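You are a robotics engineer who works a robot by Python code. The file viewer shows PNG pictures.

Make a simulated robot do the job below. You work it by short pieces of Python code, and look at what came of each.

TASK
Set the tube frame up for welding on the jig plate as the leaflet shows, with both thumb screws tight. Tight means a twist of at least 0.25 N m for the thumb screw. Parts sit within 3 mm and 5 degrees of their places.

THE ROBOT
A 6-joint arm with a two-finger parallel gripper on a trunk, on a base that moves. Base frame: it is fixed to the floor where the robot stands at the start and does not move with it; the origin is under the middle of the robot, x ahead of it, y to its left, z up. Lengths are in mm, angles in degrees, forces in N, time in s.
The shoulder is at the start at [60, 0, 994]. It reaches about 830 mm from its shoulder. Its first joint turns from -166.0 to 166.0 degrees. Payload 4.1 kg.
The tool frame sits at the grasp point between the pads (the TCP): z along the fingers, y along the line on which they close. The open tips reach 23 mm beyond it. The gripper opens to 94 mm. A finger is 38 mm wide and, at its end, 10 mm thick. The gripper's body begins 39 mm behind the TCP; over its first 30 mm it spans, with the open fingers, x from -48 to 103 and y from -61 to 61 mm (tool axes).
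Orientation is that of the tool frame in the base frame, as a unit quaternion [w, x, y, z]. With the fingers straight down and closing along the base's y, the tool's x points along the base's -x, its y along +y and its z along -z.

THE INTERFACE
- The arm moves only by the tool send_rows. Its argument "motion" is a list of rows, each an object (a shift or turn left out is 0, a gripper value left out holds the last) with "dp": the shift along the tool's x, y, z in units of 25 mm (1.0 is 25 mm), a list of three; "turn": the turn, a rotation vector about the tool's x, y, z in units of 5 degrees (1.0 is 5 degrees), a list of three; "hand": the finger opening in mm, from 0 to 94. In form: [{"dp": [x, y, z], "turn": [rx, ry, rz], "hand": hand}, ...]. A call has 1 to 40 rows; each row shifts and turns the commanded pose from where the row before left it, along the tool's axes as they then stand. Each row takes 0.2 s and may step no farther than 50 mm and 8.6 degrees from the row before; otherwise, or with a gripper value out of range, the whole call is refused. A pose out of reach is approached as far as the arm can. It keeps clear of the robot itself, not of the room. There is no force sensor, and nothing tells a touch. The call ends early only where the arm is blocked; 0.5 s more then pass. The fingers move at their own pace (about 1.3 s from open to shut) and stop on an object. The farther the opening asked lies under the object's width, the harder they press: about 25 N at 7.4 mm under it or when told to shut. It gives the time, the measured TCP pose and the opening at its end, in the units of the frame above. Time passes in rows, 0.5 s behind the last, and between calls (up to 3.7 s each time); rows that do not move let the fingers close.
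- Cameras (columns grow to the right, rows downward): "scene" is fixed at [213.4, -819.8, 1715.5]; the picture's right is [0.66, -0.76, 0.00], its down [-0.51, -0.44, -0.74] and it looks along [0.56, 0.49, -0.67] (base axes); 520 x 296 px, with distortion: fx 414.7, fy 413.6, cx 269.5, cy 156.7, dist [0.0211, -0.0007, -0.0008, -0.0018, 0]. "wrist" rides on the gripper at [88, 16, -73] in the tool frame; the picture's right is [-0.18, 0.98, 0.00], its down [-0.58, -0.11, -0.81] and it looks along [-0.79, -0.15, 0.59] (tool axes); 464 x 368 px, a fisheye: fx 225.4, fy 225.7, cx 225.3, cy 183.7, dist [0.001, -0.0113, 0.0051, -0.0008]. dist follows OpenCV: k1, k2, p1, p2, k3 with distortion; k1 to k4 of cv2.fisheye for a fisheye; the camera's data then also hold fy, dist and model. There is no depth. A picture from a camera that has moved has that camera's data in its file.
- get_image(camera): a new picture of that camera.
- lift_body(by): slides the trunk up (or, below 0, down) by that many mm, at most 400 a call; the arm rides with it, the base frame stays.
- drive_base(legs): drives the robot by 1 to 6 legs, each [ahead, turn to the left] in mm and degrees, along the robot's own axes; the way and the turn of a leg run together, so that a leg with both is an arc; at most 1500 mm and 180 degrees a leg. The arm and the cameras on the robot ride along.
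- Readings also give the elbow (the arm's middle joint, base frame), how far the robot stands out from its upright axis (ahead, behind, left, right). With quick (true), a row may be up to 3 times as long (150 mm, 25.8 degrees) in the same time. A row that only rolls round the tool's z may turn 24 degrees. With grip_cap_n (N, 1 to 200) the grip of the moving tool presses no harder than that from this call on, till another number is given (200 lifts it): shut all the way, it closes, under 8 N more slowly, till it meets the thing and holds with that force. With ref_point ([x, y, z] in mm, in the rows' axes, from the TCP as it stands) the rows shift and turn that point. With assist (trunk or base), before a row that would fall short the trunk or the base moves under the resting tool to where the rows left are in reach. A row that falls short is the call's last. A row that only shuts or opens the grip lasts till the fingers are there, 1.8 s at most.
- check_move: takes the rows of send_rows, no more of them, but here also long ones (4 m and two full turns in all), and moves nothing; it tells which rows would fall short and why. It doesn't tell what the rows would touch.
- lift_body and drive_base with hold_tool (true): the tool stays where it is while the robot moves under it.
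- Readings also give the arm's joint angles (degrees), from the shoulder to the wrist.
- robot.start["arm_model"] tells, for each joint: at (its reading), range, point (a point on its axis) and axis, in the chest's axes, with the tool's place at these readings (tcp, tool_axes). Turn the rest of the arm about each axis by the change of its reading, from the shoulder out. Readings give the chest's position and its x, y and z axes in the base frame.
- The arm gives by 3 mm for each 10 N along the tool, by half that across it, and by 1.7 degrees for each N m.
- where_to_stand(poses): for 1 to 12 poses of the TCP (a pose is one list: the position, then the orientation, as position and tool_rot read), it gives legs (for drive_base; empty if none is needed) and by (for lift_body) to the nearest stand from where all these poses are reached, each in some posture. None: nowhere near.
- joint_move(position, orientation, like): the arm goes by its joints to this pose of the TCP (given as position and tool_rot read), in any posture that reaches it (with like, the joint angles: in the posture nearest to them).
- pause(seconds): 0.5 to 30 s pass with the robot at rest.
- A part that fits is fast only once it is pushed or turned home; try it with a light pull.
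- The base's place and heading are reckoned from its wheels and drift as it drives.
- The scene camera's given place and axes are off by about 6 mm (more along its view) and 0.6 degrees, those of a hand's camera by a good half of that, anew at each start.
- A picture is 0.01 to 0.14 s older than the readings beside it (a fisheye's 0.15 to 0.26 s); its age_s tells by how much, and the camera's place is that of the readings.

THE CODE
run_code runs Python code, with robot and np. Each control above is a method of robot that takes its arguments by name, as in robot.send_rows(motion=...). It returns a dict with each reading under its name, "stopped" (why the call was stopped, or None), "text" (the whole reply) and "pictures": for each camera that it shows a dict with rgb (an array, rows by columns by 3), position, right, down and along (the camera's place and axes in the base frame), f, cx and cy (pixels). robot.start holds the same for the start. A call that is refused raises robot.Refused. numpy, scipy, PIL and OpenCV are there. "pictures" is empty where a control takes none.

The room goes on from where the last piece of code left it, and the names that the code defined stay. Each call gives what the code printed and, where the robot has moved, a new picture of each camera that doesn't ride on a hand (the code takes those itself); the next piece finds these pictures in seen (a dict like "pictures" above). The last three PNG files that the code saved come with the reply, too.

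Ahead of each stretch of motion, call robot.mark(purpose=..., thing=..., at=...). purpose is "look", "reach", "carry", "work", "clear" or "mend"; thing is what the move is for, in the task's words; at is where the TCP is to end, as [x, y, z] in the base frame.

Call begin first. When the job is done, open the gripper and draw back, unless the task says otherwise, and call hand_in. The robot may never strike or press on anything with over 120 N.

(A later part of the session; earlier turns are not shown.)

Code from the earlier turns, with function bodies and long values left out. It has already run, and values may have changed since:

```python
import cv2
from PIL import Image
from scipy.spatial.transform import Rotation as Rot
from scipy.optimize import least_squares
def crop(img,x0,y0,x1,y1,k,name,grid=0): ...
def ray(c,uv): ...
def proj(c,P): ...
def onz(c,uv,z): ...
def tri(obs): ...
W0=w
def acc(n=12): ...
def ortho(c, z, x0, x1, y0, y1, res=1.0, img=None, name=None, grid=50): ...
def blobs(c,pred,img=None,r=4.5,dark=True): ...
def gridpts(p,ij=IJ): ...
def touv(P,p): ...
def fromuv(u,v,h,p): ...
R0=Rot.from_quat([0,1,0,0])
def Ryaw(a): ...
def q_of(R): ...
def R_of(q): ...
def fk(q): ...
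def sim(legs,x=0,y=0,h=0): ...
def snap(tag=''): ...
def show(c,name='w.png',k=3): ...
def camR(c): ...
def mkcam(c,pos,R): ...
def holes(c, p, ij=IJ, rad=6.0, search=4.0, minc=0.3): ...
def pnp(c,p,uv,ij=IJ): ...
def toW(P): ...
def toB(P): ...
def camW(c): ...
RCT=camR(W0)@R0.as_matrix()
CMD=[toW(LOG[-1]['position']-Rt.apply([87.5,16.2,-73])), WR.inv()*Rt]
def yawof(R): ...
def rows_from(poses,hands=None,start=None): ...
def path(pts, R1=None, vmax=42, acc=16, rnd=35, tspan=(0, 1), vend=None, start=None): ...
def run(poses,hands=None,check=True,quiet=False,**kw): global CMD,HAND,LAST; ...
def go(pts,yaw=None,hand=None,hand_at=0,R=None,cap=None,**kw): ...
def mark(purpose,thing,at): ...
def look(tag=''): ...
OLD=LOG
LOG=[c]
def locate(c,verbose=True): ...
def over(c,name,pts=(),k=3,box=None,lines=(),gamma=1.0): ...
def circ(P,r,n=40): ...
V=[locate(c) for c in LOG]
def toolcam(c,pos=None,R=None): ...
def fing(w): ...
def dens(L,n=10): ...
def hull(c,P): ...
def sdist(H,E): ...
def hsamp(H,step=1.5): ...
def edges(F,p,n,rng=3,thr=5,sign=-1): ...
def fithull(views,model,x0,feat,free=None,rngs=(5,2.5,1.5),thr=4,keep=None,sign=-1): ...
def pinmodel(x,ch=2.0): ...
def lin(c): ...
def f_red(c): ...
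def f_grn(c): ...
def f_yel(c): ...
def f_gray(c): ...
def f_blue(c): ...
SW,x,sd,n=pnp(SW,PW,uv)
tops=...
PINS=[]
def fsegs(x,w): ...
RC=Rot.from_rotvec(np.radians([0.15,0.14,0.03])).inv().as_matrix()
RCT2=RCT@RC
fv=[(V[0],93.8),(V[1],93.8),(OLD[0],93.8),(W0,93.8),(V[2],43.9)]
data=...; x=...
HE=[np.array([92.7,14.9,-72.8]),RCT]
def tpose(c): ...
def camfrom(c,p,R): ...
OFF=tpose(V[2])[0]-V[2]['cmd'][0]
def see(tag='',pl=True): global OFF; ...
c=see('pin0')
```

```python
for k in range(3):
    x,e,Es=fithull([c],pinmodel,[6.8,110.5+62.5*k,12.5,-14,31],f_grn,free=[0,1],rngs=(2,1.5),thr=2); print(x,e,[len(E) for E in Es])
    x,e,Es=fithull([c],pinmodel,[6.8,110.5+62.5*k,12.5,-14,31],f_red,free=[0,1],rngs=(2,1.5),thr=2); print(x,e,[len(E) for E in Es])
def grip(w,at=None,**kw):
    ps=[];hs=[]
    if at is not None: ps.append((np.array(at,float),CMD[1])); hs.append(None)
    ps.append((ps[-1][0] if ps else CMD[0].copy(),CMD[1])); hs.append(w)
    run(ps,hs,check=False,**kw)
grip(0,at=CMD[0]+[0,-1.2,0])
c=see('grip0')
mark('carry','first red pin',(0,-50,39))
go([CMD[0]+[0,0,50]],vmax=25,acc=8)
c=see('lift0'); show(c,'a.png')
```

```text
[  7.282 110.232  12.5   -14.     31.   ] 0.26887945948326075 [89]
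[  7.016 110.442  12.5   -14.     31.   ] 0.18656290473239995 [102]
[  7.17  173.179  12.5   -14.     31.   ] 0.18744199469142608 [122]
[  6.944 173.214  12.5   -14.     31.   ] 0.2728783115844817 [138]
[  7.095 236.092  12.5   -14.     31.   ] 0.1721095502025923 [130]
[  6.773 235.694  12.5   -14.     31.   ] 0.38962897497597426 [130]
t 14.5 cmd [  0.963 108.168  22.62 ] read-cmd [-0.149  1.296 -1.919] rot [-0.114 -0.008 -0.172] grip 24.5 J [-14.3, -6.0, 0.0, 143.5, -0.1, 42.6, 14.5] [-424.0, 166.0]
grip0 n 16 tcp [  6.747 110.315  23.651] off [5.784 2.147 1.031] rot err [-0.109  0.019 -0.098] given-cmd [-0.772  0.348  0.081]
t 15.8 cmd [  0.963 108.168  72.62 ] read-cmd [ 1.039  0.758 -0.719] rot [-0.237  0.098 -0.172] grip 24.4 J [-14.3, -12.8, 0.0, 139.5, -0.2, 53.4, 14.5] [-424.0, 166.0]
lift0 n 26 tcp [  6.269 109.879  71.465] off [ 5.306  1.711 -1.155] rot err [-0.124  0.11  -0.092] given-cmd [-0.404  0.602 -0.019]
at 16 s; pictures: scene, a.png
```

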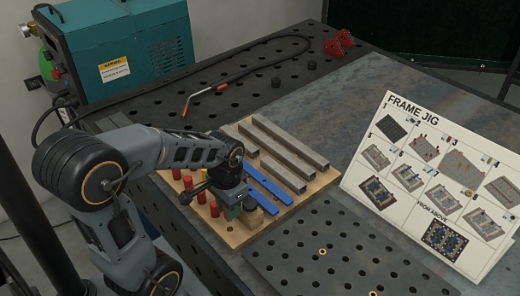

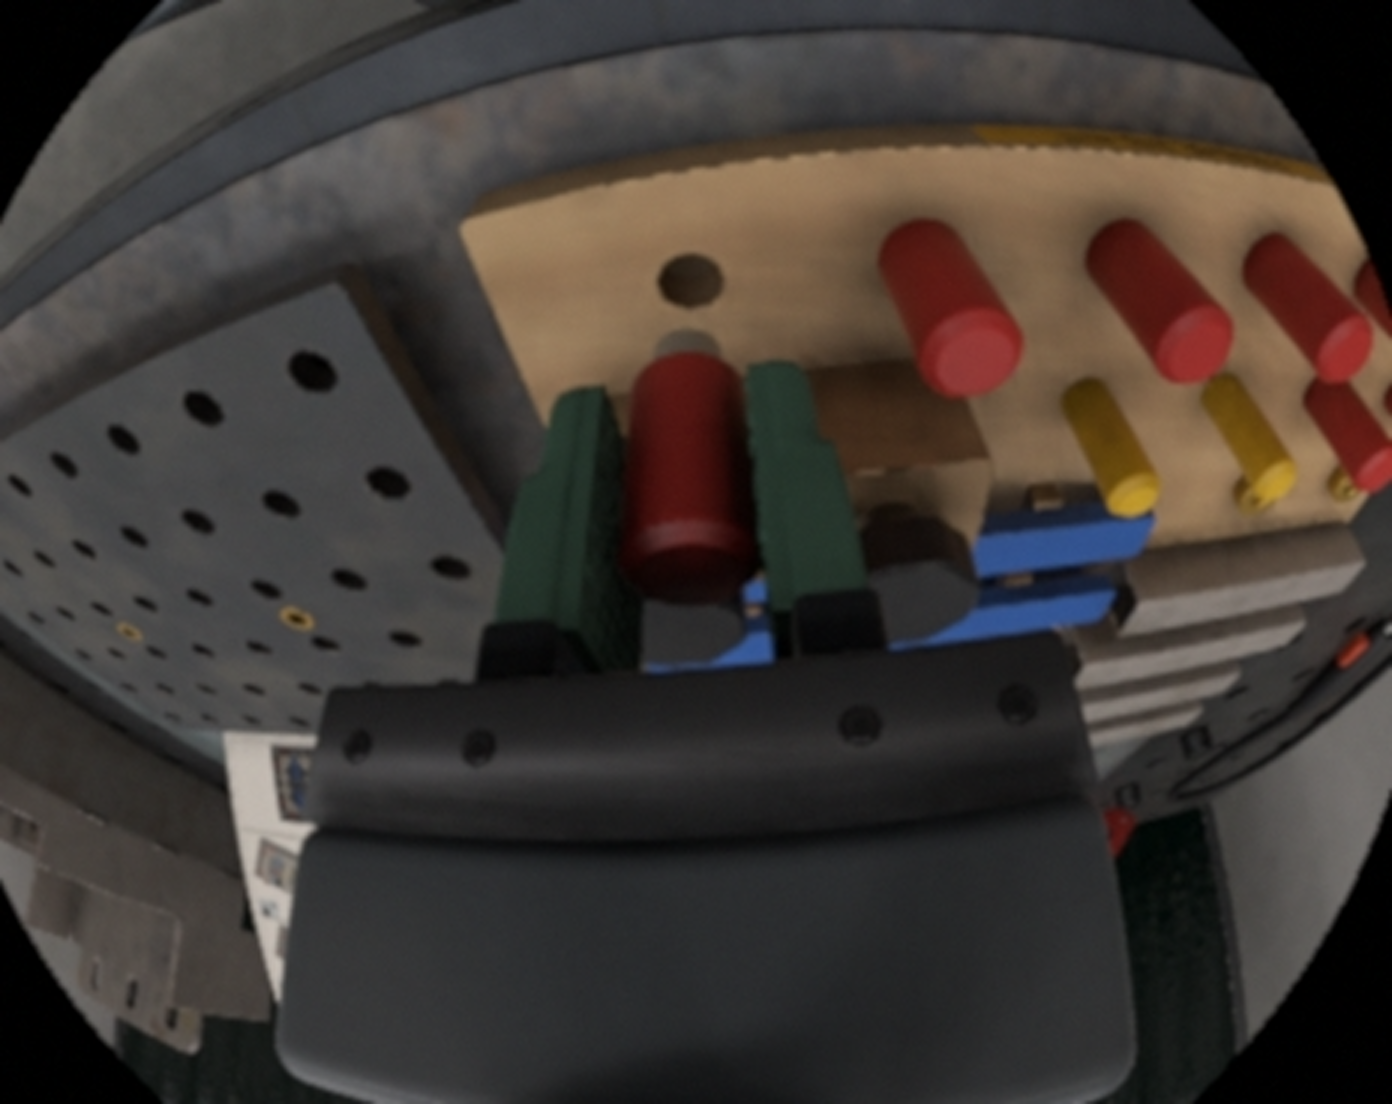

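```python
def pinT(x,r=12.5,ch=2.5):
    # pin in tool frame: x,y of axis at collar, z of collar underside
    return np.concatenate([circ((x[0],x[1],x[2]-dz),rr,36) for dz,rr in [(0,r),(15,r),(30,r),(45-ch,r),(45,r-ch)]])
tc=toolcam(c)
for f in (f_red,f_grn):
    x,e,Es=fithull([tc],pinT,[0,0,37.7],f,rngs=(2,1.5),thr=2); print(x,e)
    x,e,Es=fithull([tc],pinT,[0,0,37.7],f,free=[0,1],rngs=(2,1.5),thr=2); print(x,e)
x,e,Es=fithull([c],lambda x:circ((x[0],x[1],-14),x[2]),[7,110.5,8],lambda c:-f_gray(c),rngs=(2,1.5),thr=2); print('tray hole',x,e)
over(tc,'a.png',k=12,box=(190,75,270,205),gamma=0.7,lines=[circ((0,0,37.7),12.5),circ((0,0,37.7+12),7.5),circ((0,0,37.7+18),7.5),circ((0,0,-7.3),10)]);
over(tc,'b.png',k=24,box=(205,95,255,135),gamma=0.8);
```

```text
[ 0.838 -0.063 35.616] 0.3041509409079305
[-0.614 -0.252 37.7  ] 0.3926942476216145
[ 0.551 -0.126 35.931] 0.2943205594576688
[-0.754 -0.211 37.7  ] 0.4934522408683728
tray hole [  6.71  110.703   8.971] 0.06999575484755058
at 16 s; pictures: a.png, b.png
```

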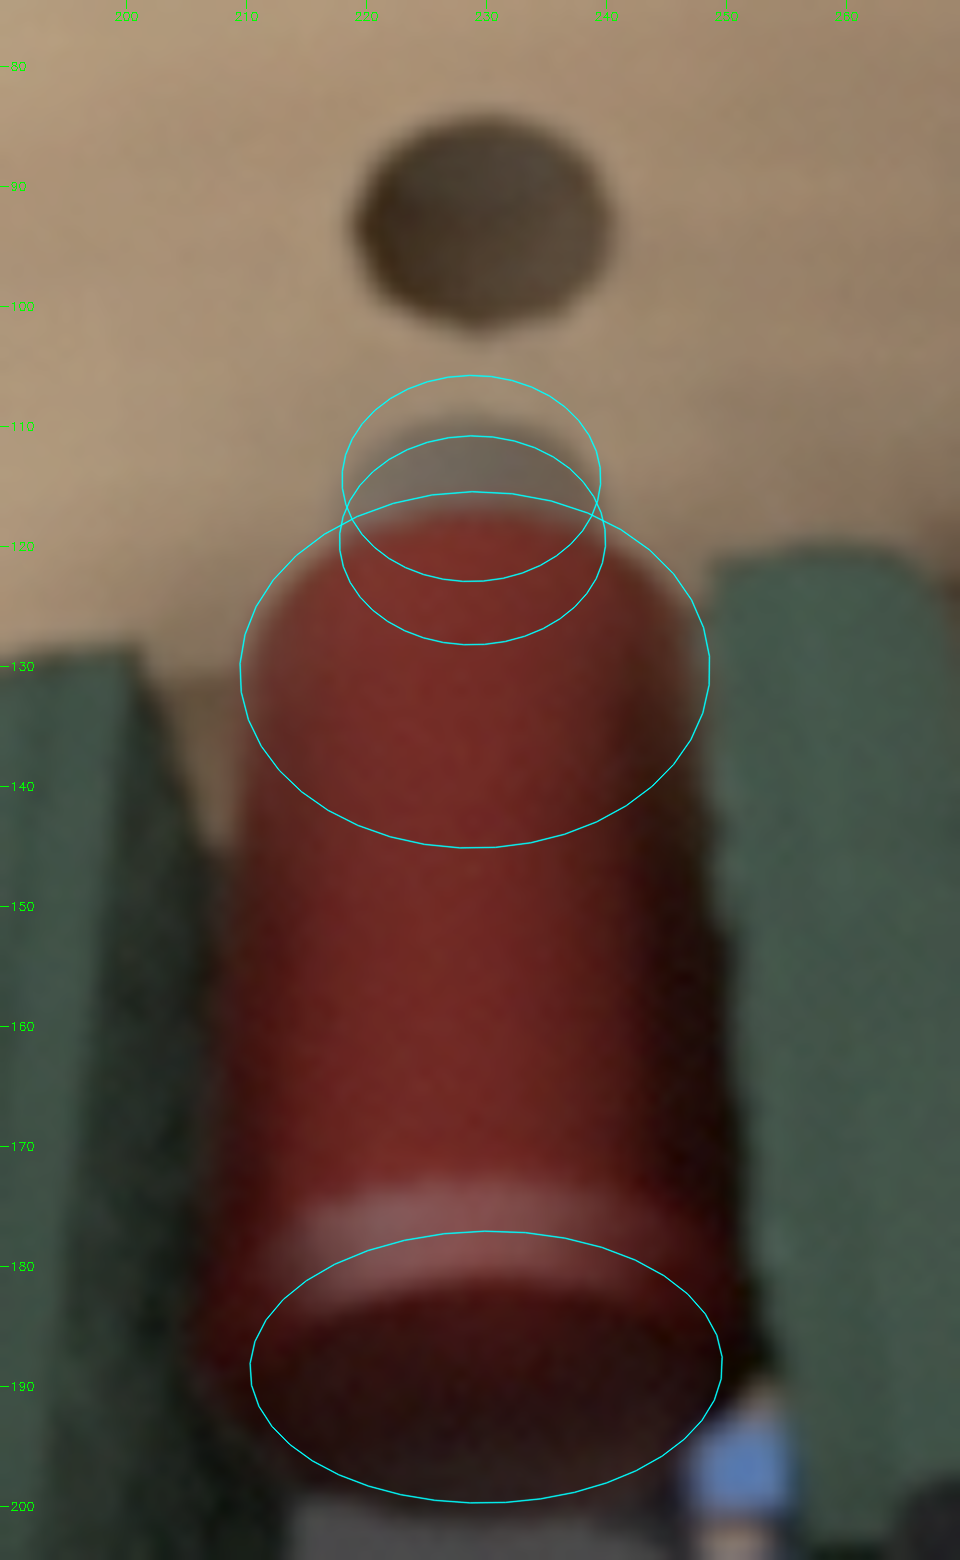

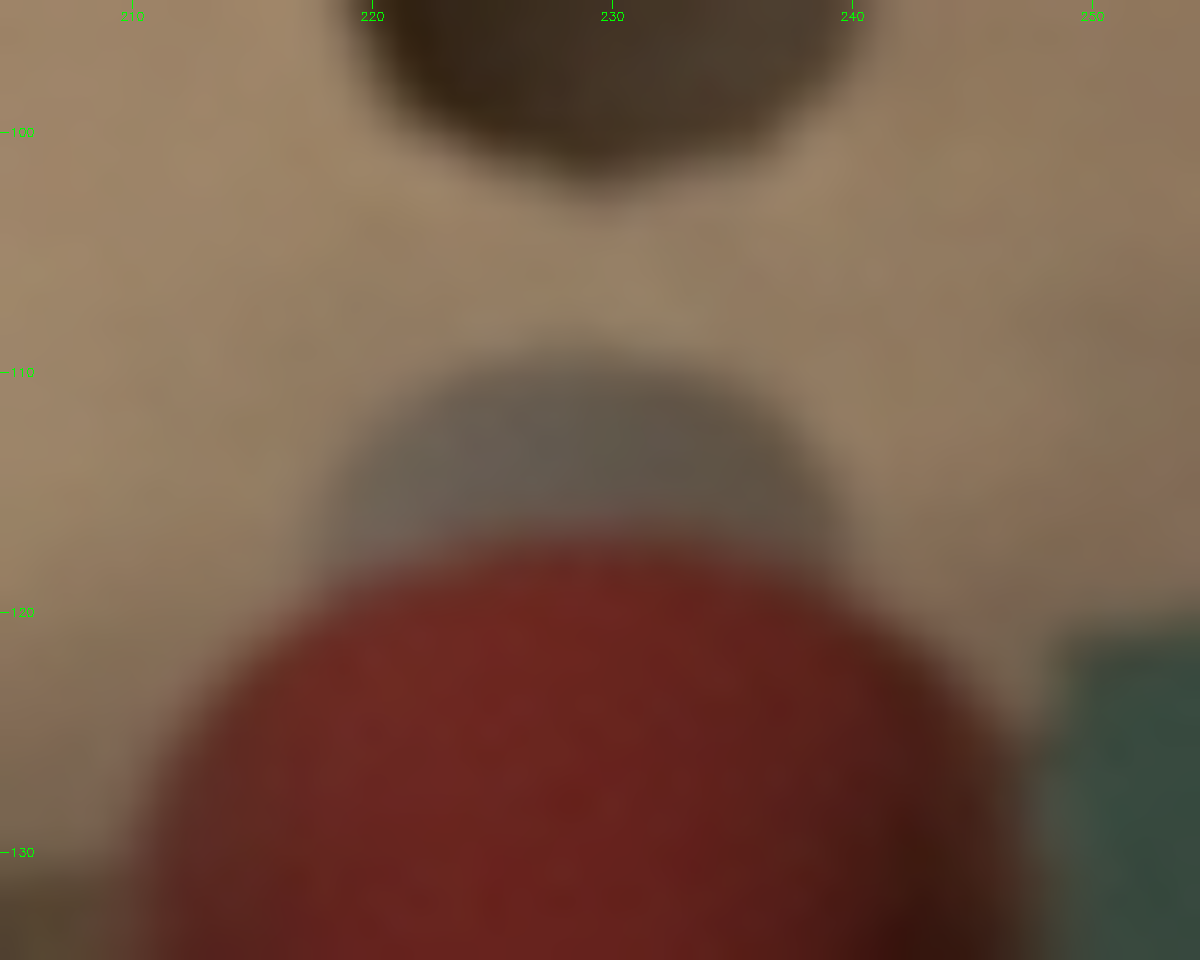

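```python
for v in V[-3:]:
    for f in (f_red,f_grn):
        x,e,Es=fithull([toolcam(v)],pinT,[0,0 if v is not V[-3] else -1.2,36.5],f,rngs=(2,1.5),thr=2); print(v['tag'],x,e)
im=np.hstack([over(v,None,k=8,box=(195,100,265,205),gamma=0.7) for v in V[-3:]]); Image.fromarray(im).save('a.png')
def pin2(x):
    X,Y,r,z0,z1,ch,cb=x
    return np.concatenate([circ((X,Y,z),rr,36) for z,rr in [(z0,r-cb),(z0+cb,r),((2*z0+z1)/3,r),((z0+2*z1)/3,r),(z1-ch,r),(z1,r-ch)]])
for k in (1,2):
  for f in (f_red,f_grn):
    x,e,Es=fithull(V[1:]+[SW],pin2,[6.8,110.5+62.5*k,12.5,-14,31,2.5,0.0],f,free=[0,1,2,3,4,5],rngs=(2,1.5),thr=2); print(x,e)
```

```text
pin0 [-0.398 -1.251 38.076] 0.21415409004340136
pin0 [-2.193 -1.941 40.26 ] 0.41743915975758983
grip0 [ 1.062  0.126 35.523] 0.25980962005253644
grip0 [-1.661 -0.177 39.076] 0.2510200568392451
lift0 [ 0.857 -0.085 35.603] 0.3282094677244496
lift0 [ 0.534 -0.119 35.952] 0.2944097302278318
[  5.952 172.674  12.459 -12.81   34.072   3.999   0.   ] 0.22304332905667756
[  6.942 173.228  12.303 -14.249  33.024   3.392   0.   ] 0.20917703046001335
[  6.159 234.956  12.674 -12.962  32.835   2.649   0.   ] 0.1659388337149904
[  6.214 235.059  12.335 -13.147  32.171   1.833   0.   ] 0.17293413634294907
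at 16 s; pictures: a.png
```

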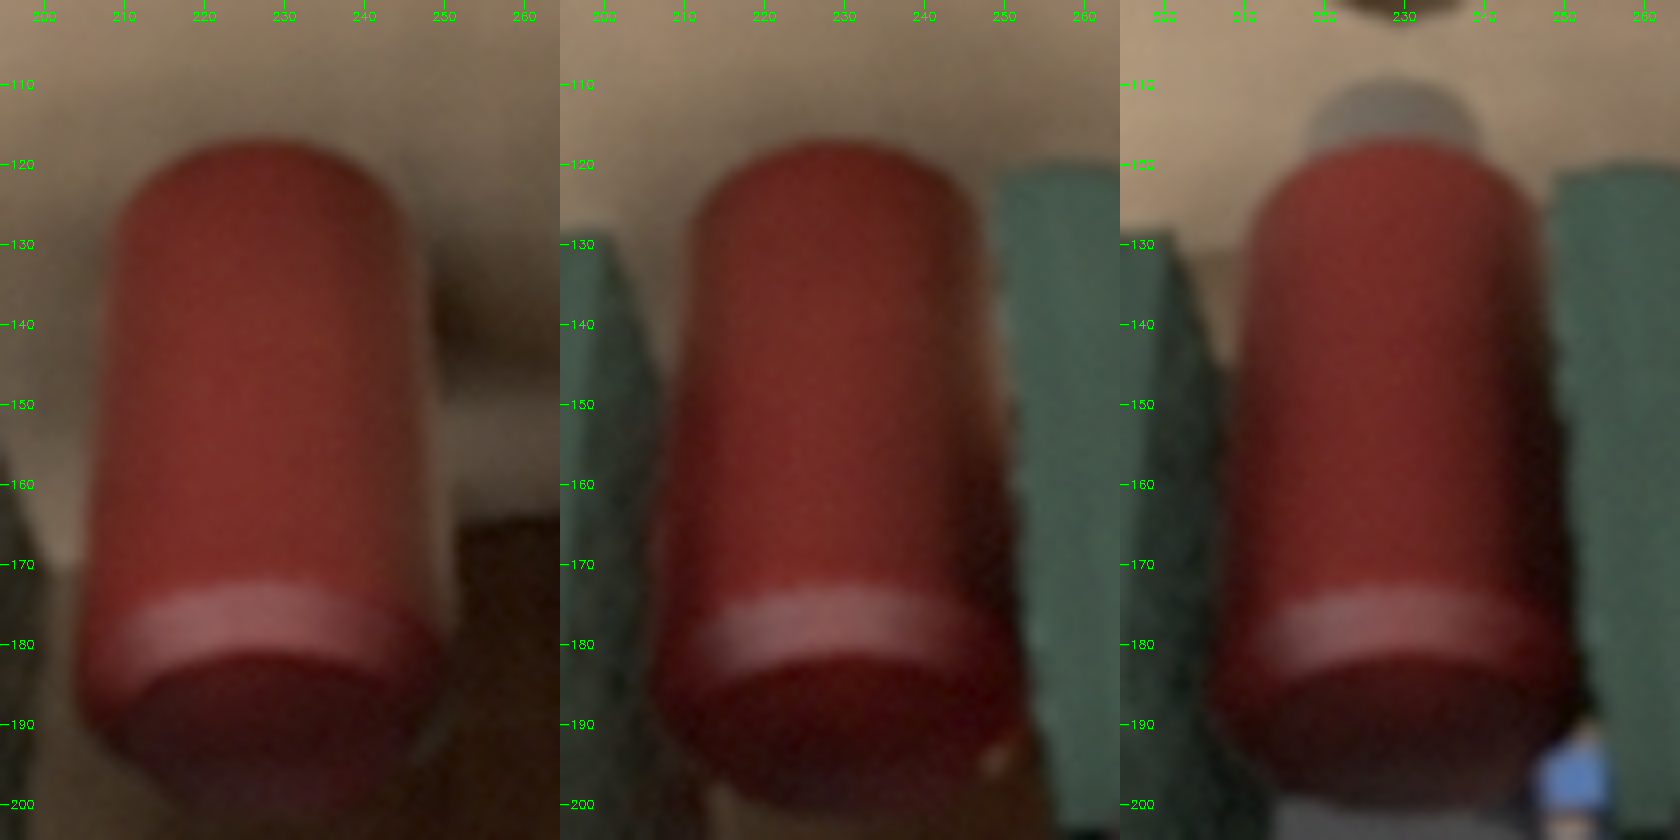

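```python
HP=np.array([0.3,-0.1,36.4])   # pin collar centre in tool frame
def held(c,hp): p,R=tpose(c); return p+R.apply(hp)
tgt=np.array([0,-50,0.])
OFF=np.array([5.7,1.5,0.5])
hov=tgt+[0,0,18.5]-R0.apply(HP)-OFF
go([CMD[0]+[-2,-30,8],hov+[0,0,22],hov],vmax=40,acc=14,vend=9,rnd=25)
c=see('hov0'); print(held(c,HP+[0,0,13])-tgt)
over(c,'a.png',c['uv'],k=3); over(c,'b.png',k=14,box=(195,80,265,140),gamma=0.7,lines=[circ(tgt,8),circ(held(c,HP+[0,0,13]),7.5)]);
```

```text
t 17.9 cmd [ -5.4 -51.4  54.4] read-cmd [-0.858  2.392 -2.199] rot [-0.008  0.114 -0.172] grip 24.4 J [21.5, -9.8, 0.0, 140.5, 0.0, 49.4, -21.5] [-424.0, 166.0]
hov0 n 19 tcp [  0.084 -49.38   55.251] off [5.484 2.02  0.851] rot err [-0.018  0.091 -0.119] given-cmd [-0.265  0.708 -0.699]
[-0.294  0.505  5.851]
at 18 s; pictures: scene, a.png, b.png
```

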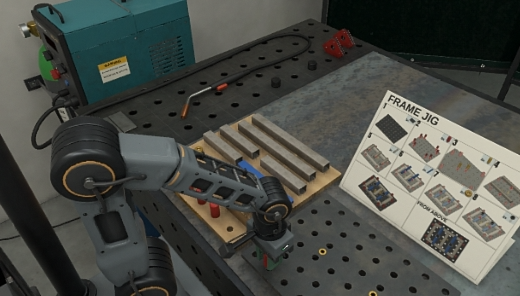

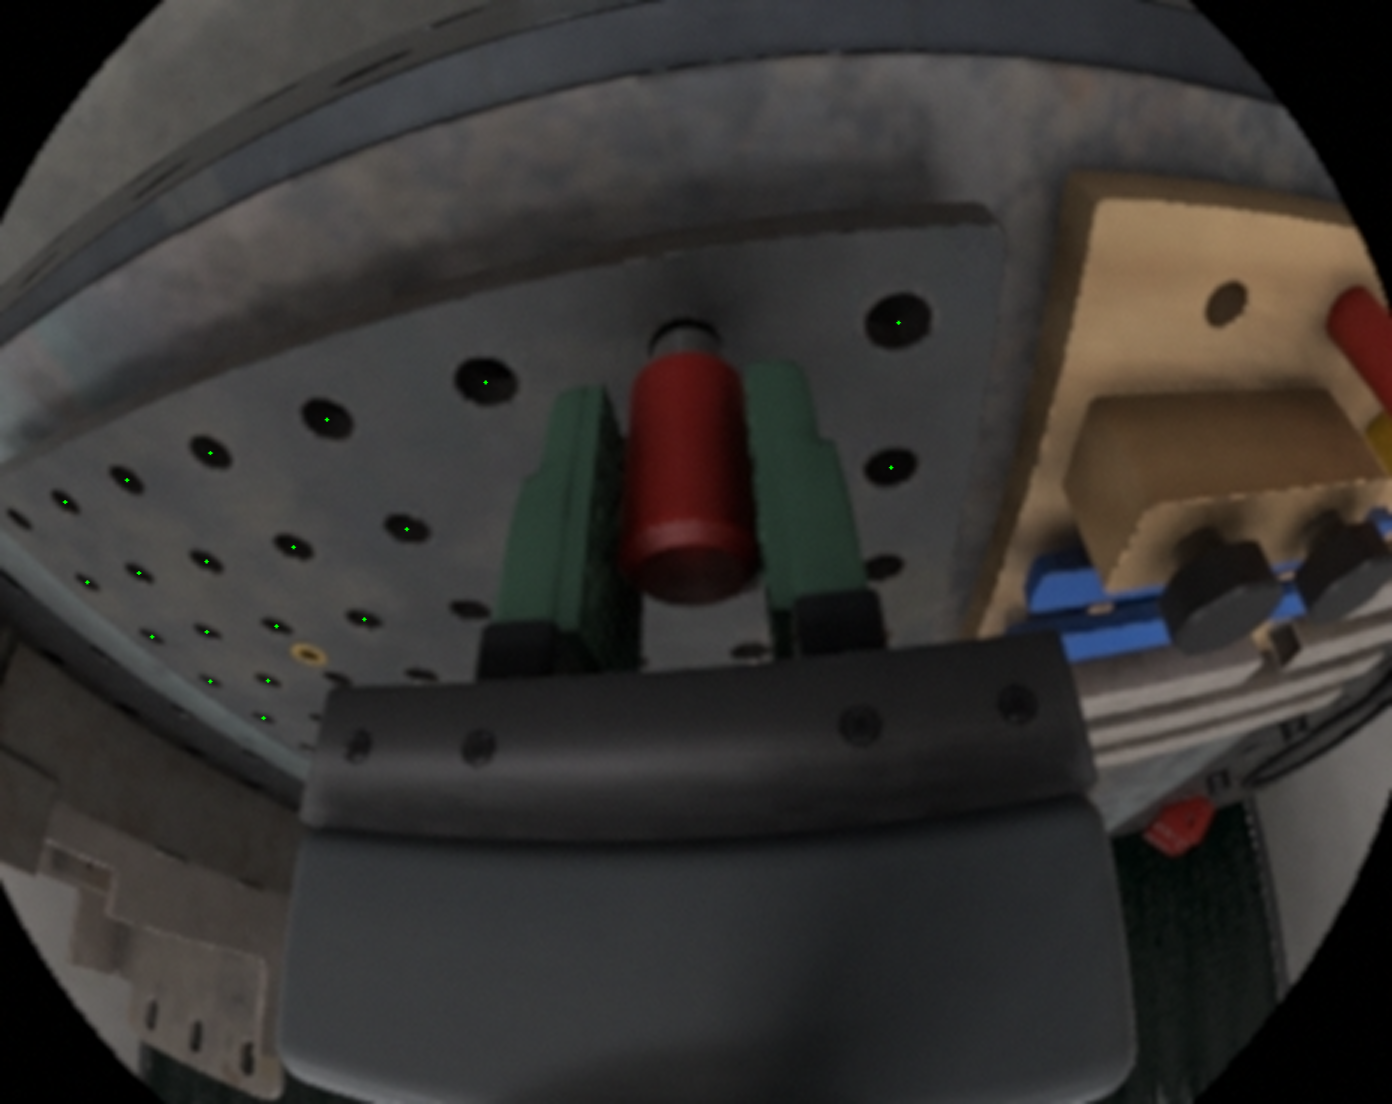

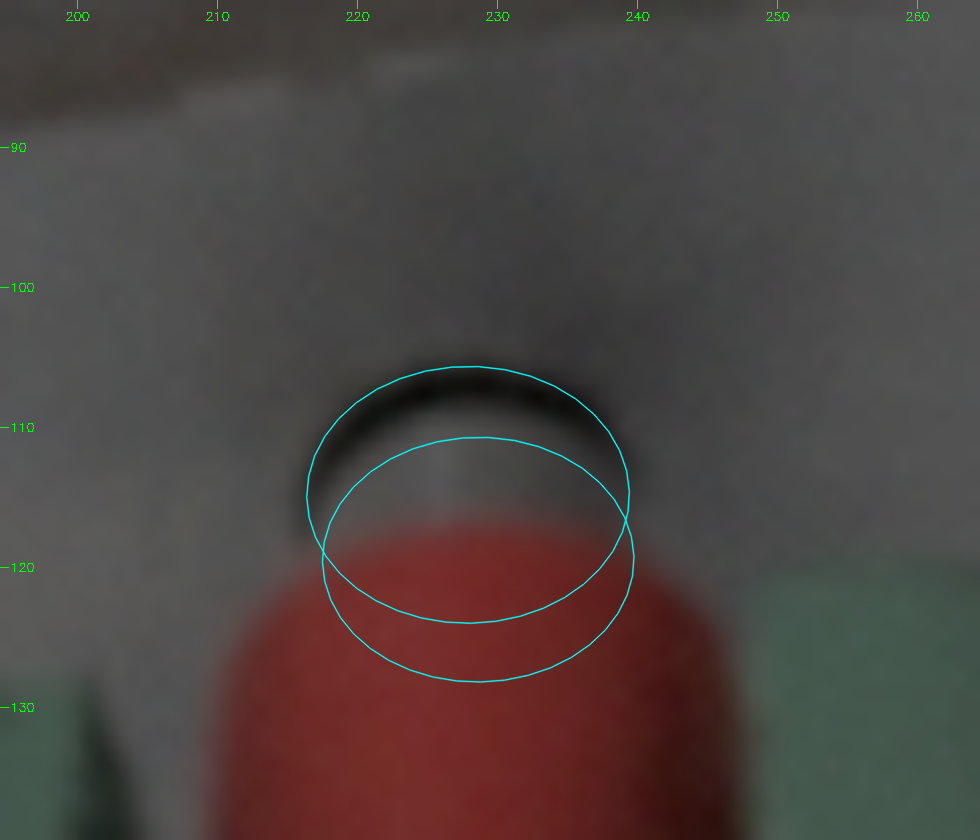

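```python
x,e,Es=fithull([c,V[-2]],lambda x:circ((x[0],x[1],x[3]),x[2]),[7,110.5,9,-14],lambda c:-f_gray(c),rngs=(2,1.5),thr=2); print('tray hole',x,e)
err=held(c,HP+[0,0,14])-tgt; dz=held(c,HP)[2]
p1=CMD[0]-[err[0],err[1],0]
run([(p1-[0,0,z],CMD[1]) for z in (1.5,5,9,13,dz-1,dz+1.5,dz+3.5)])
c=see('in0'); print(held(c,HP)-tgt)
over(c,'b.png',k=8,box=(170,80,290,210),gamma=0.7,lines=[circ(tgt,12.5)]);
```

```text
tray hole [  7.028 110.661   8.964 -14.462] 0.1120529841389025
t 19.5 cmd [ -5.104 -51.905  32.049] read-cmd [-1.323  2.671  2.952] rot [-0.    -0.    -0.172] grip 24.4 J [21.5, -7.2, 0.0, 141.7, 0.0, 45.5, -21.5] [-424.0, 166.0]
in0 n 17 tcp [ -0.056 -49.773  37.053] off [5.048 2.132 5.004] rot err [-0.036 -0.001 -0.099] given-cmd [-1.608  0.761  4.452]
[-0.356  0.105  0.653]
at 20 s; pictures: scene, b.png
```

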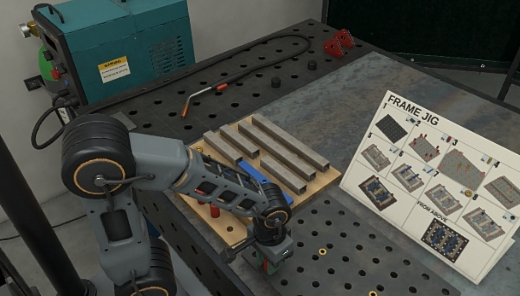

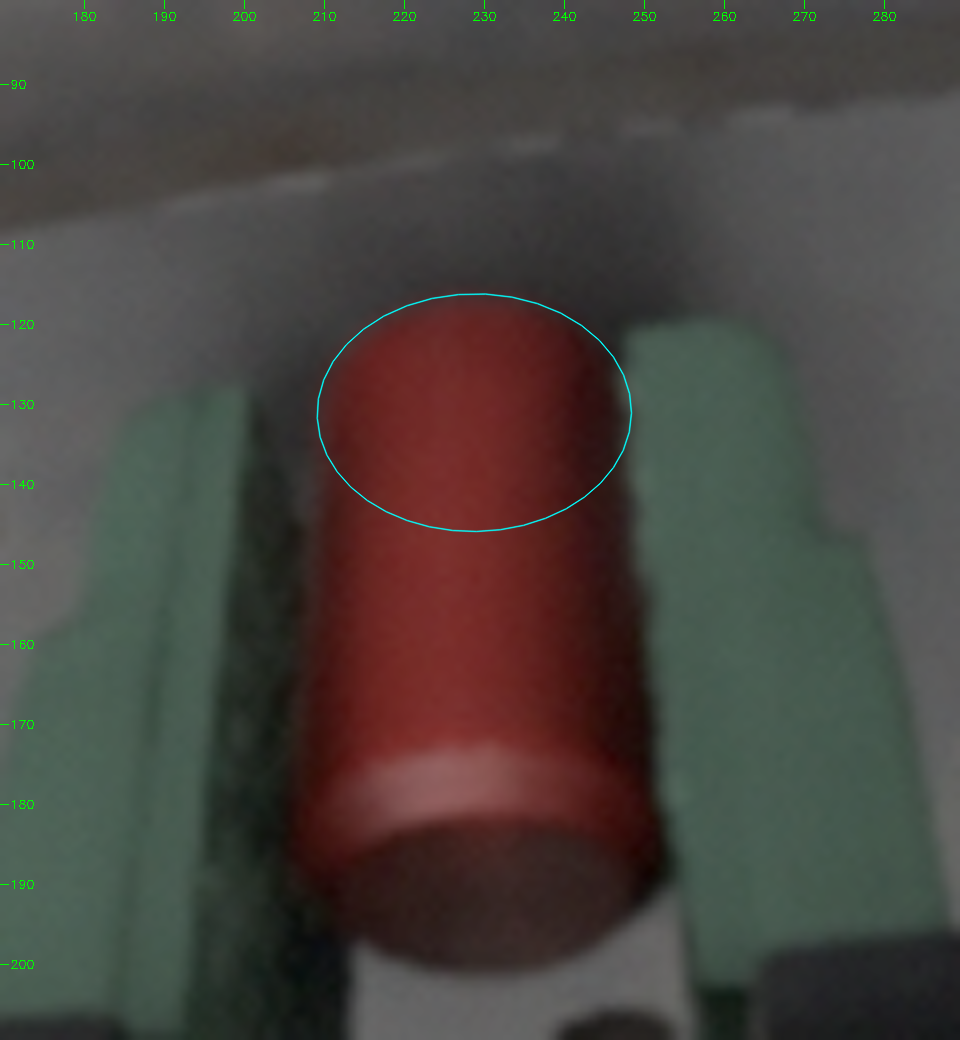

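```python
mark('work','first red pin (light pull)',(0,-50,40))
z0=CMD[0].copy()
run([(z0+[0,0,z],CMD[1]) for z in (4,7,9)])
c=see('pull0'); print(held(c,HP)-tgt)
over(c,'b.png',k=8,box=(170,80,290,210),gamma=0.7,lines=[circ(tgt,12.5)]);
```

```text
t 20.4 cmd [ -5.104 -51.905  41.049] read-cmd [-0.221  2.019 -2.448] rot [ 0.237 -0.098 -0.058] grip 24.4 J [21.8, -8.0, 0.0, 141.6, 0.3, 46.4, -22.0] [-424.0, 166.0]
pull0 n 10 tcp [ -0.112 -50.163  39.653] off [ 4.992  1.742 -1.396] rot err [ 0.056 -0.201 -0.116] given-cmd [-1.027  1.651 -1.348]
[-0.284 -0.227  3.252]
at 20 s; pictures: scene, b.png
```

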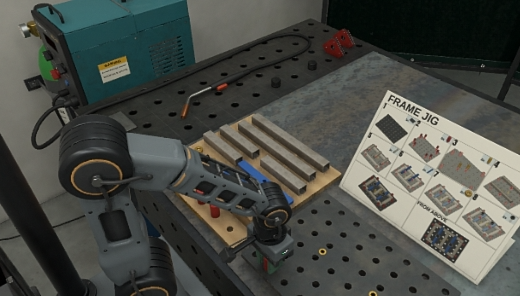

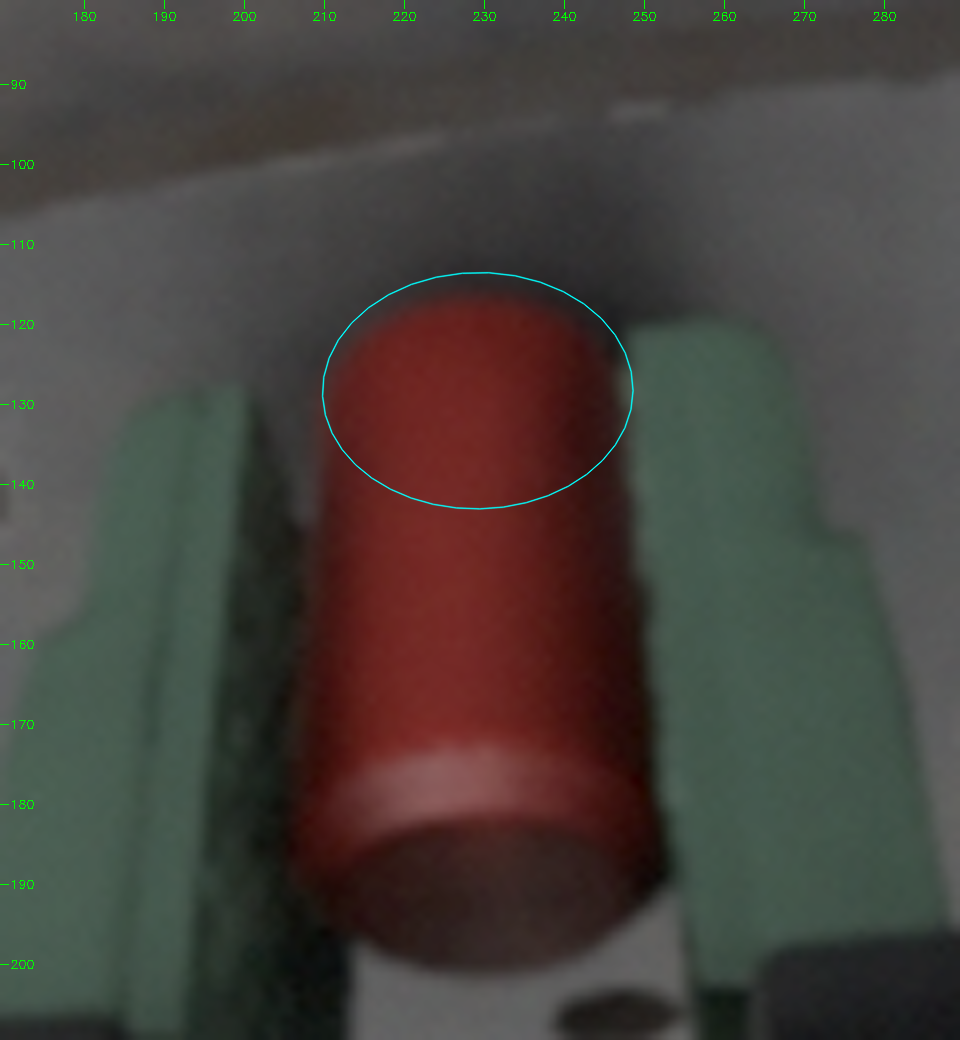

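```python
mark('work','first red pin (press home)',(0,-50,37))
run([(z0+[0,0,z],CMD[1]) for z in (5,1,-2.5,-5)])
c=see('press0'); print(held(c,HP)-tgt)
over(c,'b.png',k=8,box=(170,80,290,210),gamma=0.7,lines=[circ(tgt,12.5)]);
```

```text
t 21.4 cmd [ -5.104 -51.905  27.049] read-cmd [-0.433  1.383  7.852] rot [ 0.106  0.122 -0.172] grip 24.4 J [21.6, -6.9, 0.0, 141.5, 0.0, 45.5, -21.6] [-424.0, 166.0]
numpy/_core/_methods.py:222: RuntimeWarning: Degrees of freedom <= 0 for slice
  ret = _var(a, axis=axis, dtype=dtype, out=out, ddof=ddof,
numpy/_core/_methods.py:180: RuntimeWarning: invalid value encountered in divide
  arrmean = um.true_divide(arrmean, div, out=arrmean,
numpy/_core/_methods.py:214: RuntimeWarning: invalid value encountered in scalar divide
  ret = ret.dtype.type(ret / rcount)
press0 n 0 tcp [ -0.112 -50.163  25.653] off [ 4.992  1.742 -1.396] rot err [-0. -0. -0.] given-cmd [-0.942  1.764  9.552]
[ -0.412  -0.263 -10.747]
at 21 s; pictures: scene, b.png
```

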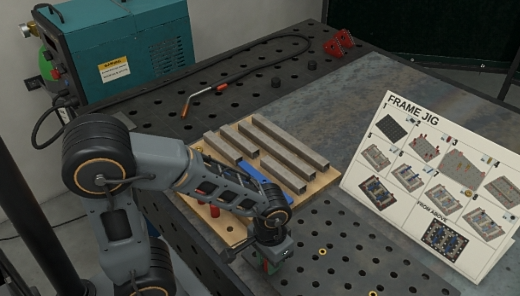

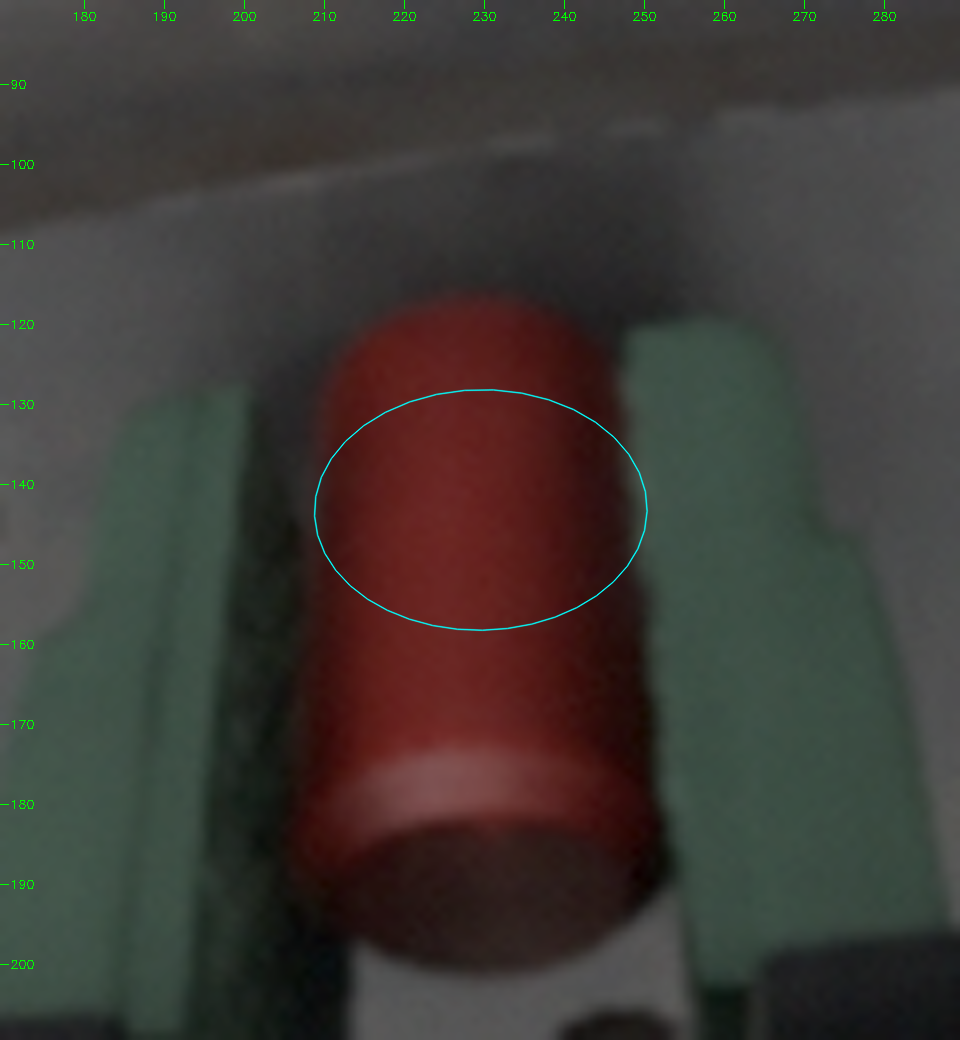

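```python
V.pop()
GOFF=np.array([6.4,0.8,1.0])
def guess(c):
    Rg=Rot.from_matrix(camR(c).T@RCT); pg=c['position']-Rg.apply([87.5,16.2,-73])+GOFF
    return camfrom(c,pg,Rg)
def see(tag='',pl=True,c=None):
    global OFF
    c=c or look(tag); c['given']=(c['position'].copy(),camR(c))
    g=guess(c); pg=tpose(g)[0]
    if pl:
        g=locate(g,False); p,R=tpose(g); n=(~np.isnan(g['uv'][:,0])).sum()
        if n>=6: OFF=p-c['cmd'][0]; V.append(g)
        else: print('FEW HOLES'); g=guess(c)
        print(tag,'n',n,'tcp',p,'off',p-c['cmd'][0],'rot err',np.degrees((R*c['cmd'][1].inv()).as_rotvec()),'pnp-given',p-pg)
    return g
c=see('press0',c=LOG[-1])
mark('work','first red pin (light pull)',(0,-50,40))
run([(z0+[0,0,z],CMD[1]) for z in (0,4,7,9)])
c=see('pull0b'); print(held(c,HP)-tgt)
```

```text
press0 n 18 tcp [  0.077 -50.204  37.072] off [ 5.181  1.701 10.023] rot err [ 0.044 -0.004 -0.096] pnp-given [-0.19  -0.541 -0.497]
t 22.5 cmd [ -5.104 -51.905  41.049] read-cmd [-1.126  1.285 -0.848] rot [-0.016  0.229 -0.172] grip 24.4 J [21.5, -7.9, 0.0, 141.3, 0.0, 46.7, -21.5] [-424.0, 166.0]
pull0b n 19 tcp [  0.504 -50.195  40.355] off [ 5.609  1.71  -0.694] rot err [ 0.021  0.187 -0.118] pnp-given [ 0.341 -0.043 -2.235]
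[ 0.086 -0.282  3.956]
at 23 s; pictures: scene
```

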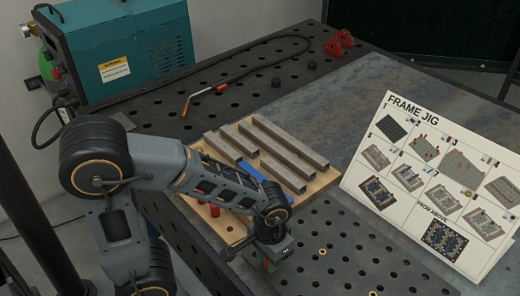

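```python
print('leaflet',tri([(V[1],(293,177)),(SW,(338.3,186))]), tri([(V[0],(187.3,168.5)),(SW,(477,284.5))]))
print(tri([(V[0],(212,170)),(SW,(453.7,263))]),tri([(V[0],(213.3,196.5)),(SW,(468.8,240))]))
HP=np.array([0.1,0,37.05])
REF=V[5]; print(REF['tag'])
mark('work','first red pin (seat)',(0,-50,37))
run([(z0+[0,0,z],CMD[1]) for z in (5,2.5,1.5)],quiet=True)
mark('clear','first red pin',(0,-50,85))
grip(42)
OFFT=np.array([5.7,1.5,1.3])
def reach_pin(P,name):
    P=np.array([P[0],P[1],23.7]); mark('reach',name,P)
    a=CMD[0].copy(); a[2]=108; b=P-OFFT; b2=b.copy(); b2[2]=108
    go([a,b2,b],vmax=46,acc=17,vend=11,rnd=40)
    return see(name,pl=P[1]<250)
c=reach_pin((7,173.1),'second red pin'); show(c,'a.png')
```

```text
leaflet (array([342.525,  37.217, -30.136]), [array([-0.3, -0.3]), array([-0. , -0.3])]) (array([ 341.664, -384.975,  -29.614]), [array([0.1, 0.1]), array([-0. ,  0.1])])
(array([ 347.772, -320.314,  -20.393]), [array([-0.2, -0.3]), array([ 0. , -0.4])]) (array([ 377.386, -321.067,   41.826]), [array([0.1, 0.1]), array([0. , 0.1])])
lift0
t 24.2 cmd [ -5.104 -51.905  33.549] read-cmd [ 0.414 -0.314 -1.648] rot [-0.008  0.114 -0.172] grip 41.9 J [21.6, -6.5, 0.0, 141.7, 0.0, 45.0, -21.6] [-424.0, 166.0]
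t 26.9 cmd [  1.3 171.6  22.4] read-cmd [-1.488  0.344 -2.299] rot [-0.008  0.114 -0.172] grip 41.9 J [-26.6, -2.0, 0.0, 139.4, 0.2, 42.7, 26.5] [-424.0, 166.0]
second red pin n 13 tcp [  7.962 172.498  23.253] off [6.662 0.898 0.853] rot err [-0.002  0.238 -0.042] pnp-given [ 1.519 -0.274  0.796]
at 27 s; pictures: scene, a.png
```

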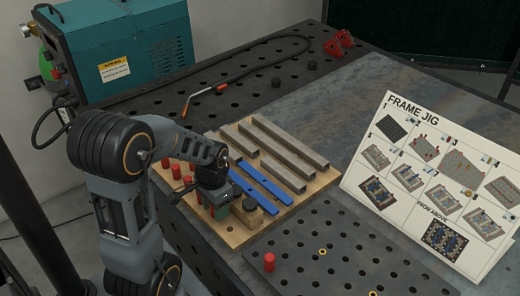

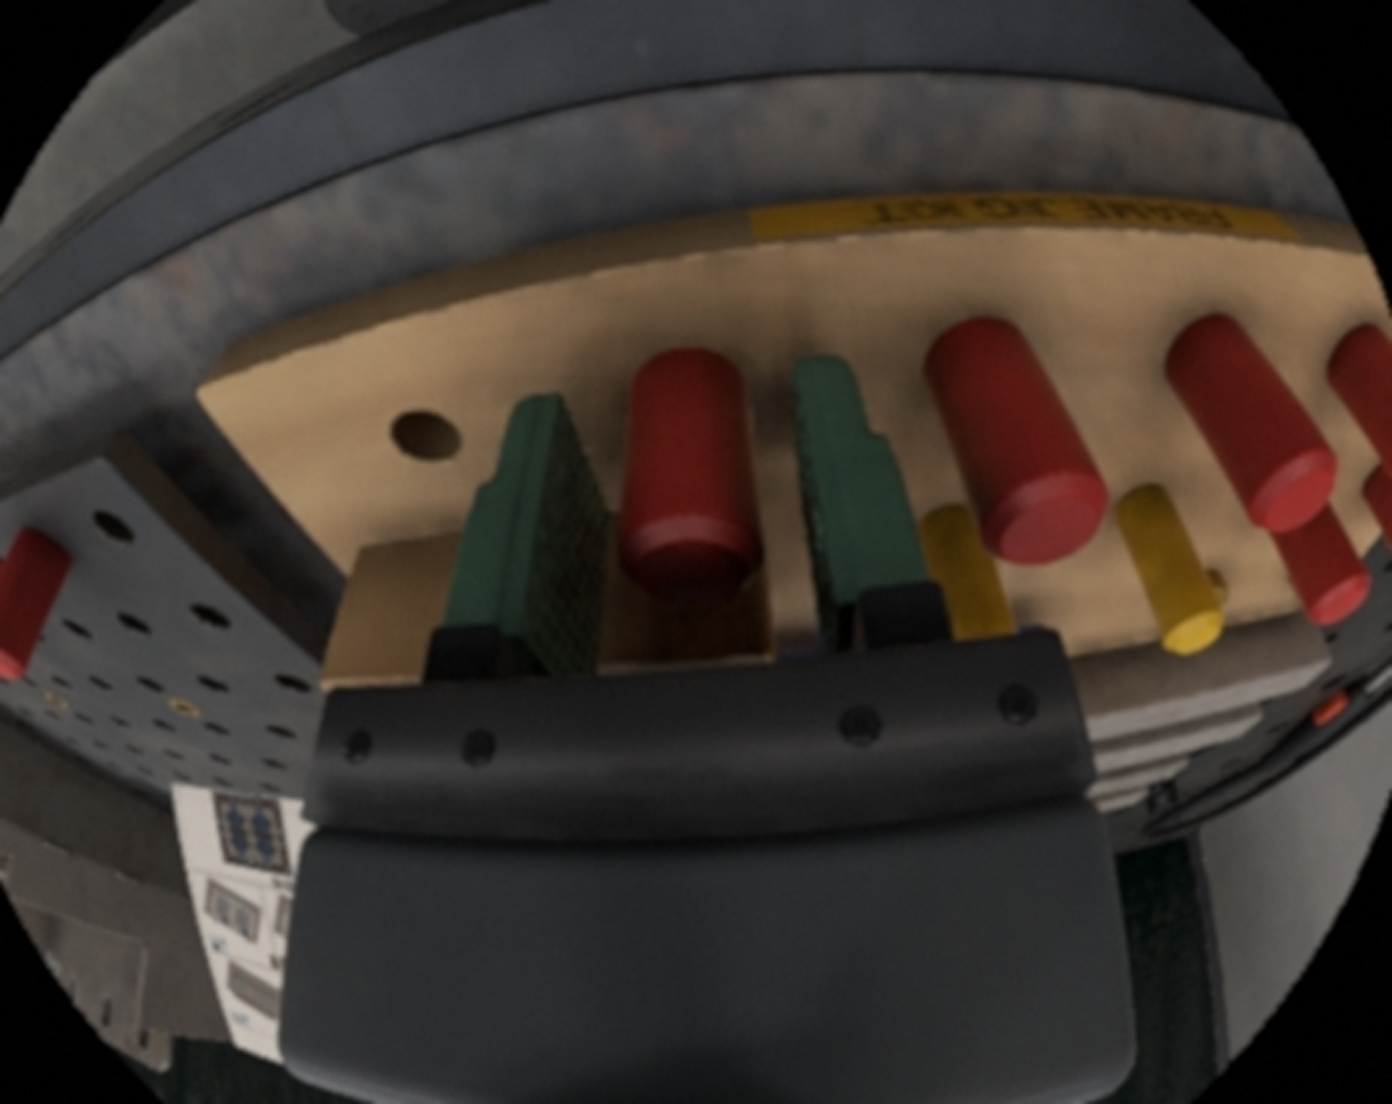

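```python
TP={k:np.array([6.8,110.6+62.5*k]) for k in range(6)}; TP.update({6:np.array([62.8,360.6]),7:np.array([62.8,423.1]),8:np.array([62.8,235.6]),9:np.array([62.8,298.1])})
GONE={0}
def pm(k): return pinmodel([TP[k][0],TP[k][1],12.45 if k<8 else 10,-13.4,31.6],2.5 if k<8 else 2)
def fingmask(c,w):
    m=np.zeros(c['rgb'].shape[:2],np.uint8); tc=toolcam(c)
    for s_ in(-1,1):
        B=np.array([(x,s_*(w/2+y),z) for x in(-19,0,19) for y,z in[(0,23),(10,23),(15,5),(0,5),(0,-15),(16,-15),(0,-39),(17,-39)]])
        cv2.fillConvexPoly(m,np.round(hull(tc,B)).astype(np.int32),1)
    cv2.fillPoly(m,[np.array([(108,228),(230,222),(354,209),(380,368),(88,368)])],1)
    return cv2.dilate(m,np.ones((5,5),np.uint8))>0
def fitcam(c,objs,w,rngs=(4,2,1.5),rs=0.15):
    # objs: (points, feature image); solves the camera pose, rotation held near its first guess
    M=fingmask(c,w); Rc=camR(c); x=np.zeros(6)
    f=lambda x:mkcam(c,c['position']+x[:3],Rc@Rot.from_rotvec(np.radians(x[3:])).as_matrix().T)
    for rng in rngs:
        D=[]
        for P,F in objs:
            p,n=hsamp(hull(f(x),P)); e,ok=edges(F,p,n,rng,3)
            ok&=np.hypot(e[:,0]-c['cx'],e[:,1]-c['cy'])<240
            ei=np.clip(np.round(e).astype(int),0,[463,367]); ok&=~M[ei[:,1],ei[:,0]]
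            if ok.sum()>5: D.append((P,e[ok]))
        r=least_squares(lambda x:np.r_[np.concatenate([sdist(hull(f(x),P),E) for P,E in D]),x[3:]/rs*1.0],x,loss=lambda z:rho(z),f_scale=0.3); x=r.x
    return f(x),x,np.median(np.abs(r.fun)),sum(len(E) for P,E in D)
def rho(z):
    o=np.array([np.log1p(z),1/(1+z),-1/(1+z)**2]); o[0,-3:]=z[-3:]; o[1,-3:]=1; o[2,-3:]=0; return o
def traypose(c,w,skip=()):
    g=camfrom(c,tpose(guess(c) if 'given' not in c else guess(mkcam(c,*c['given'])))[0],c['cmd'][1]*Rot.from_rotvec(np.radians([0.05,0.1,0.1])))
    Fr,Fy,Fh=f_red(c)*0.5+f_grn(c)*0.5,f_yel(c),-f_gray(c); objs=[]
    for k in TP:
        if k in skip: continue
        if np.hypot(*(proj(g,[*TP[k],0])[0]-[225,184]))>235: continue
        objs.append((circ((*TP[k],-14.2),9),Fh) if k in GONE else (pm(k),Fr if k<8 else Fy))
    g,x,e,n=fitcam(g,objs,w); p,R=tpose(g); print('tray fit',p,'off',p-c['cmd'][0],np.degrees((R*c['cmd'][1].inv()).as_rotvec()),round(e,2),n); return g
g=traypose(c,42)
GONE=set(); traypose(V[3],44); print(tpose(V[3])[0]); traypose(V[2],44); print(tpose(V[2])[0]); GONE={0}
traypose(V[5],25,skip=()); print(tpose(V[5])[0])
def inhand(c,z,r=12.5,feat=f_red,x0=(0,0)):
    x,e,Es=fithull([toolcam(c)],lambda x:pinT(x,r),[x0[0],x0[1],z],feat,free=[0,1],rngs=(3,1.5),thr=2,keep=lambda c,e,n:e[:,1]<(150 if r>11 else 165)); return x
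for v in V[3:]: print(v['tag'],inhand(v,37.05))
```

```text
tray fit [  8.308 172.978  22.968] off [7.008 1.378 0.568] [-0.048  0.075 -0.044] 0.28 609
tray fit [  6.972 111.933  23.731] off [6.01  2.565 1.111] [-0.109  0.083 -0.053] 0.26 468
[  6.635 111.757  24.146]
tray fit [  0.15  105.878 132.035] off [6.15  0.878 2.035] [-0.17   0.089 -0.041] 0.17 542
[ -0.163 106.132 132.38 ]
tray fit [  6.76  109.67   70.615] off [ 5.797  1.502 -2.005] [ 0.028  0.05  -0.075] 0.2 552
[  6.269 109.879  71.465]
pin0 [ 0.296 -1.114 37.05 ]
grip0 [ 0.011 -0.13  37.05 ]
lift0 [-0.134 -0.265 37.05 ]
hov0 [-0.555 -0.251 37.05 ]
in0 [-1.013 -0.099 37.05 ]
pull0 [-0.945 -0.197 37.05 ]
press0 [-0.972 -0.152 37.05 ]
pull0b [-0.979 -0.239 37.05 ]
second red pin [ 1.141  0.232 37.05 ]
at 27 s; pictures: none, as the robot has not moved
```

```python
OFFP=np.array([5.6,1.9,0.8])
def take(c,k,w=42):
    global HP
    g=traypose(c,w); p,R=tpose(g); z=p[2]+13.4
    x=inhand(c,z,12.5 if k<8 else 10,f_red if k<8 else f_yel); xg=R.inv().apply(np.array([*TP[k],-13.4])-p)
    print('pin in tool',x,xg)
    assert np.linalg.norm(x[:2]-xg[:2])<1.5
    m=(x+[0.05,0.2,0]+xg)/2
    HP=np.array([m[0],0,z])
    grip(0,at=CMD[0]+[0,m[1],0] if abs(m[1])>0.6 else None); GONE.add(k)
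def carry_pin(t,name,top=122):
    global tgt
    tgt=np.array([t[0],t[1],0.]); hov=tgt+[0,0,20]-R0.apply(HP)-OFFP; mark('carry',name,tgt-R0.apply(HP))
    a=CMD[0].copy(); a[2]=top; b=hov.copy(); b[2]=top
    go([a,b,hov],vmax=46,acc=15,vend=10,rnd=40)
    c=see(name+' hover'); print('tip err',held(c,HP+[0,0,15])-tgt); return c
def insert(c):
    err=held(c,HP+[0,0,15])-tgt; dz=held(c,HP)[2]; assert np.linalg.norm(err[:2])<3
    p1=CMD[0]-[err[0],err[1],0]
    run([(p1-[0,0,z],CMD[1]) for z in (1.5,5,10,15,dz-0.5,dz+2.5)],quiet=True)
    c=see('in'); e=held(c,HP)-tgt; print('seat err',e); return c,e
take(c,1)
c=carry_pin((0,-300),'second red pin')
over(c,'a.png',c['uv'],k=3); over(c,'b.png',k=14,box=(195,80,265,140),gamma=0.7,lines=[circ(tgt,8),circ(held(c,HP+[0,0,15]),7.5)]);
```

```text
tray fit [  8.308 172.978  22.968] off [7.008 1.378 0.568] [-0.048  0.075 -0.044] 0.28 609
pin in tool [ 1.602  0.297 36.368] [ 1.461  0.152 36.369]
t 27.8 cmd [  1.3 171.6  22.4] read-cmd [-1.516  0.542 -2.299] rot [-0.008  0.114 -0.172] grip 24.6 J [-26.6, -2.0, 0.0, 139.4, 0.1, 42.7, 26.6] [-424.0, 166.0]
t 31.6 cmd [  -4.044 -301.9     55.568] read-cmd [-1.121  1.444 -1.967] rot [ 0.114  0.008 -0.058] grip 24.6 J [54.7, 17.5, 0.0, 107.8, -0.1, 54.8, -54.6] [-424.0, 166.0]
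second red pin hover n 24 tcp [  -0.425 -300.318   56.286] off [3.619 1.582 0.718] rot err [ 0.071  0.169 -0.215] pnp-given [-0.411  0.348  0.389]
tip err [-2.132 -0.248  4.923]
at 32 s; pictures: scene, a.png, b.png
```

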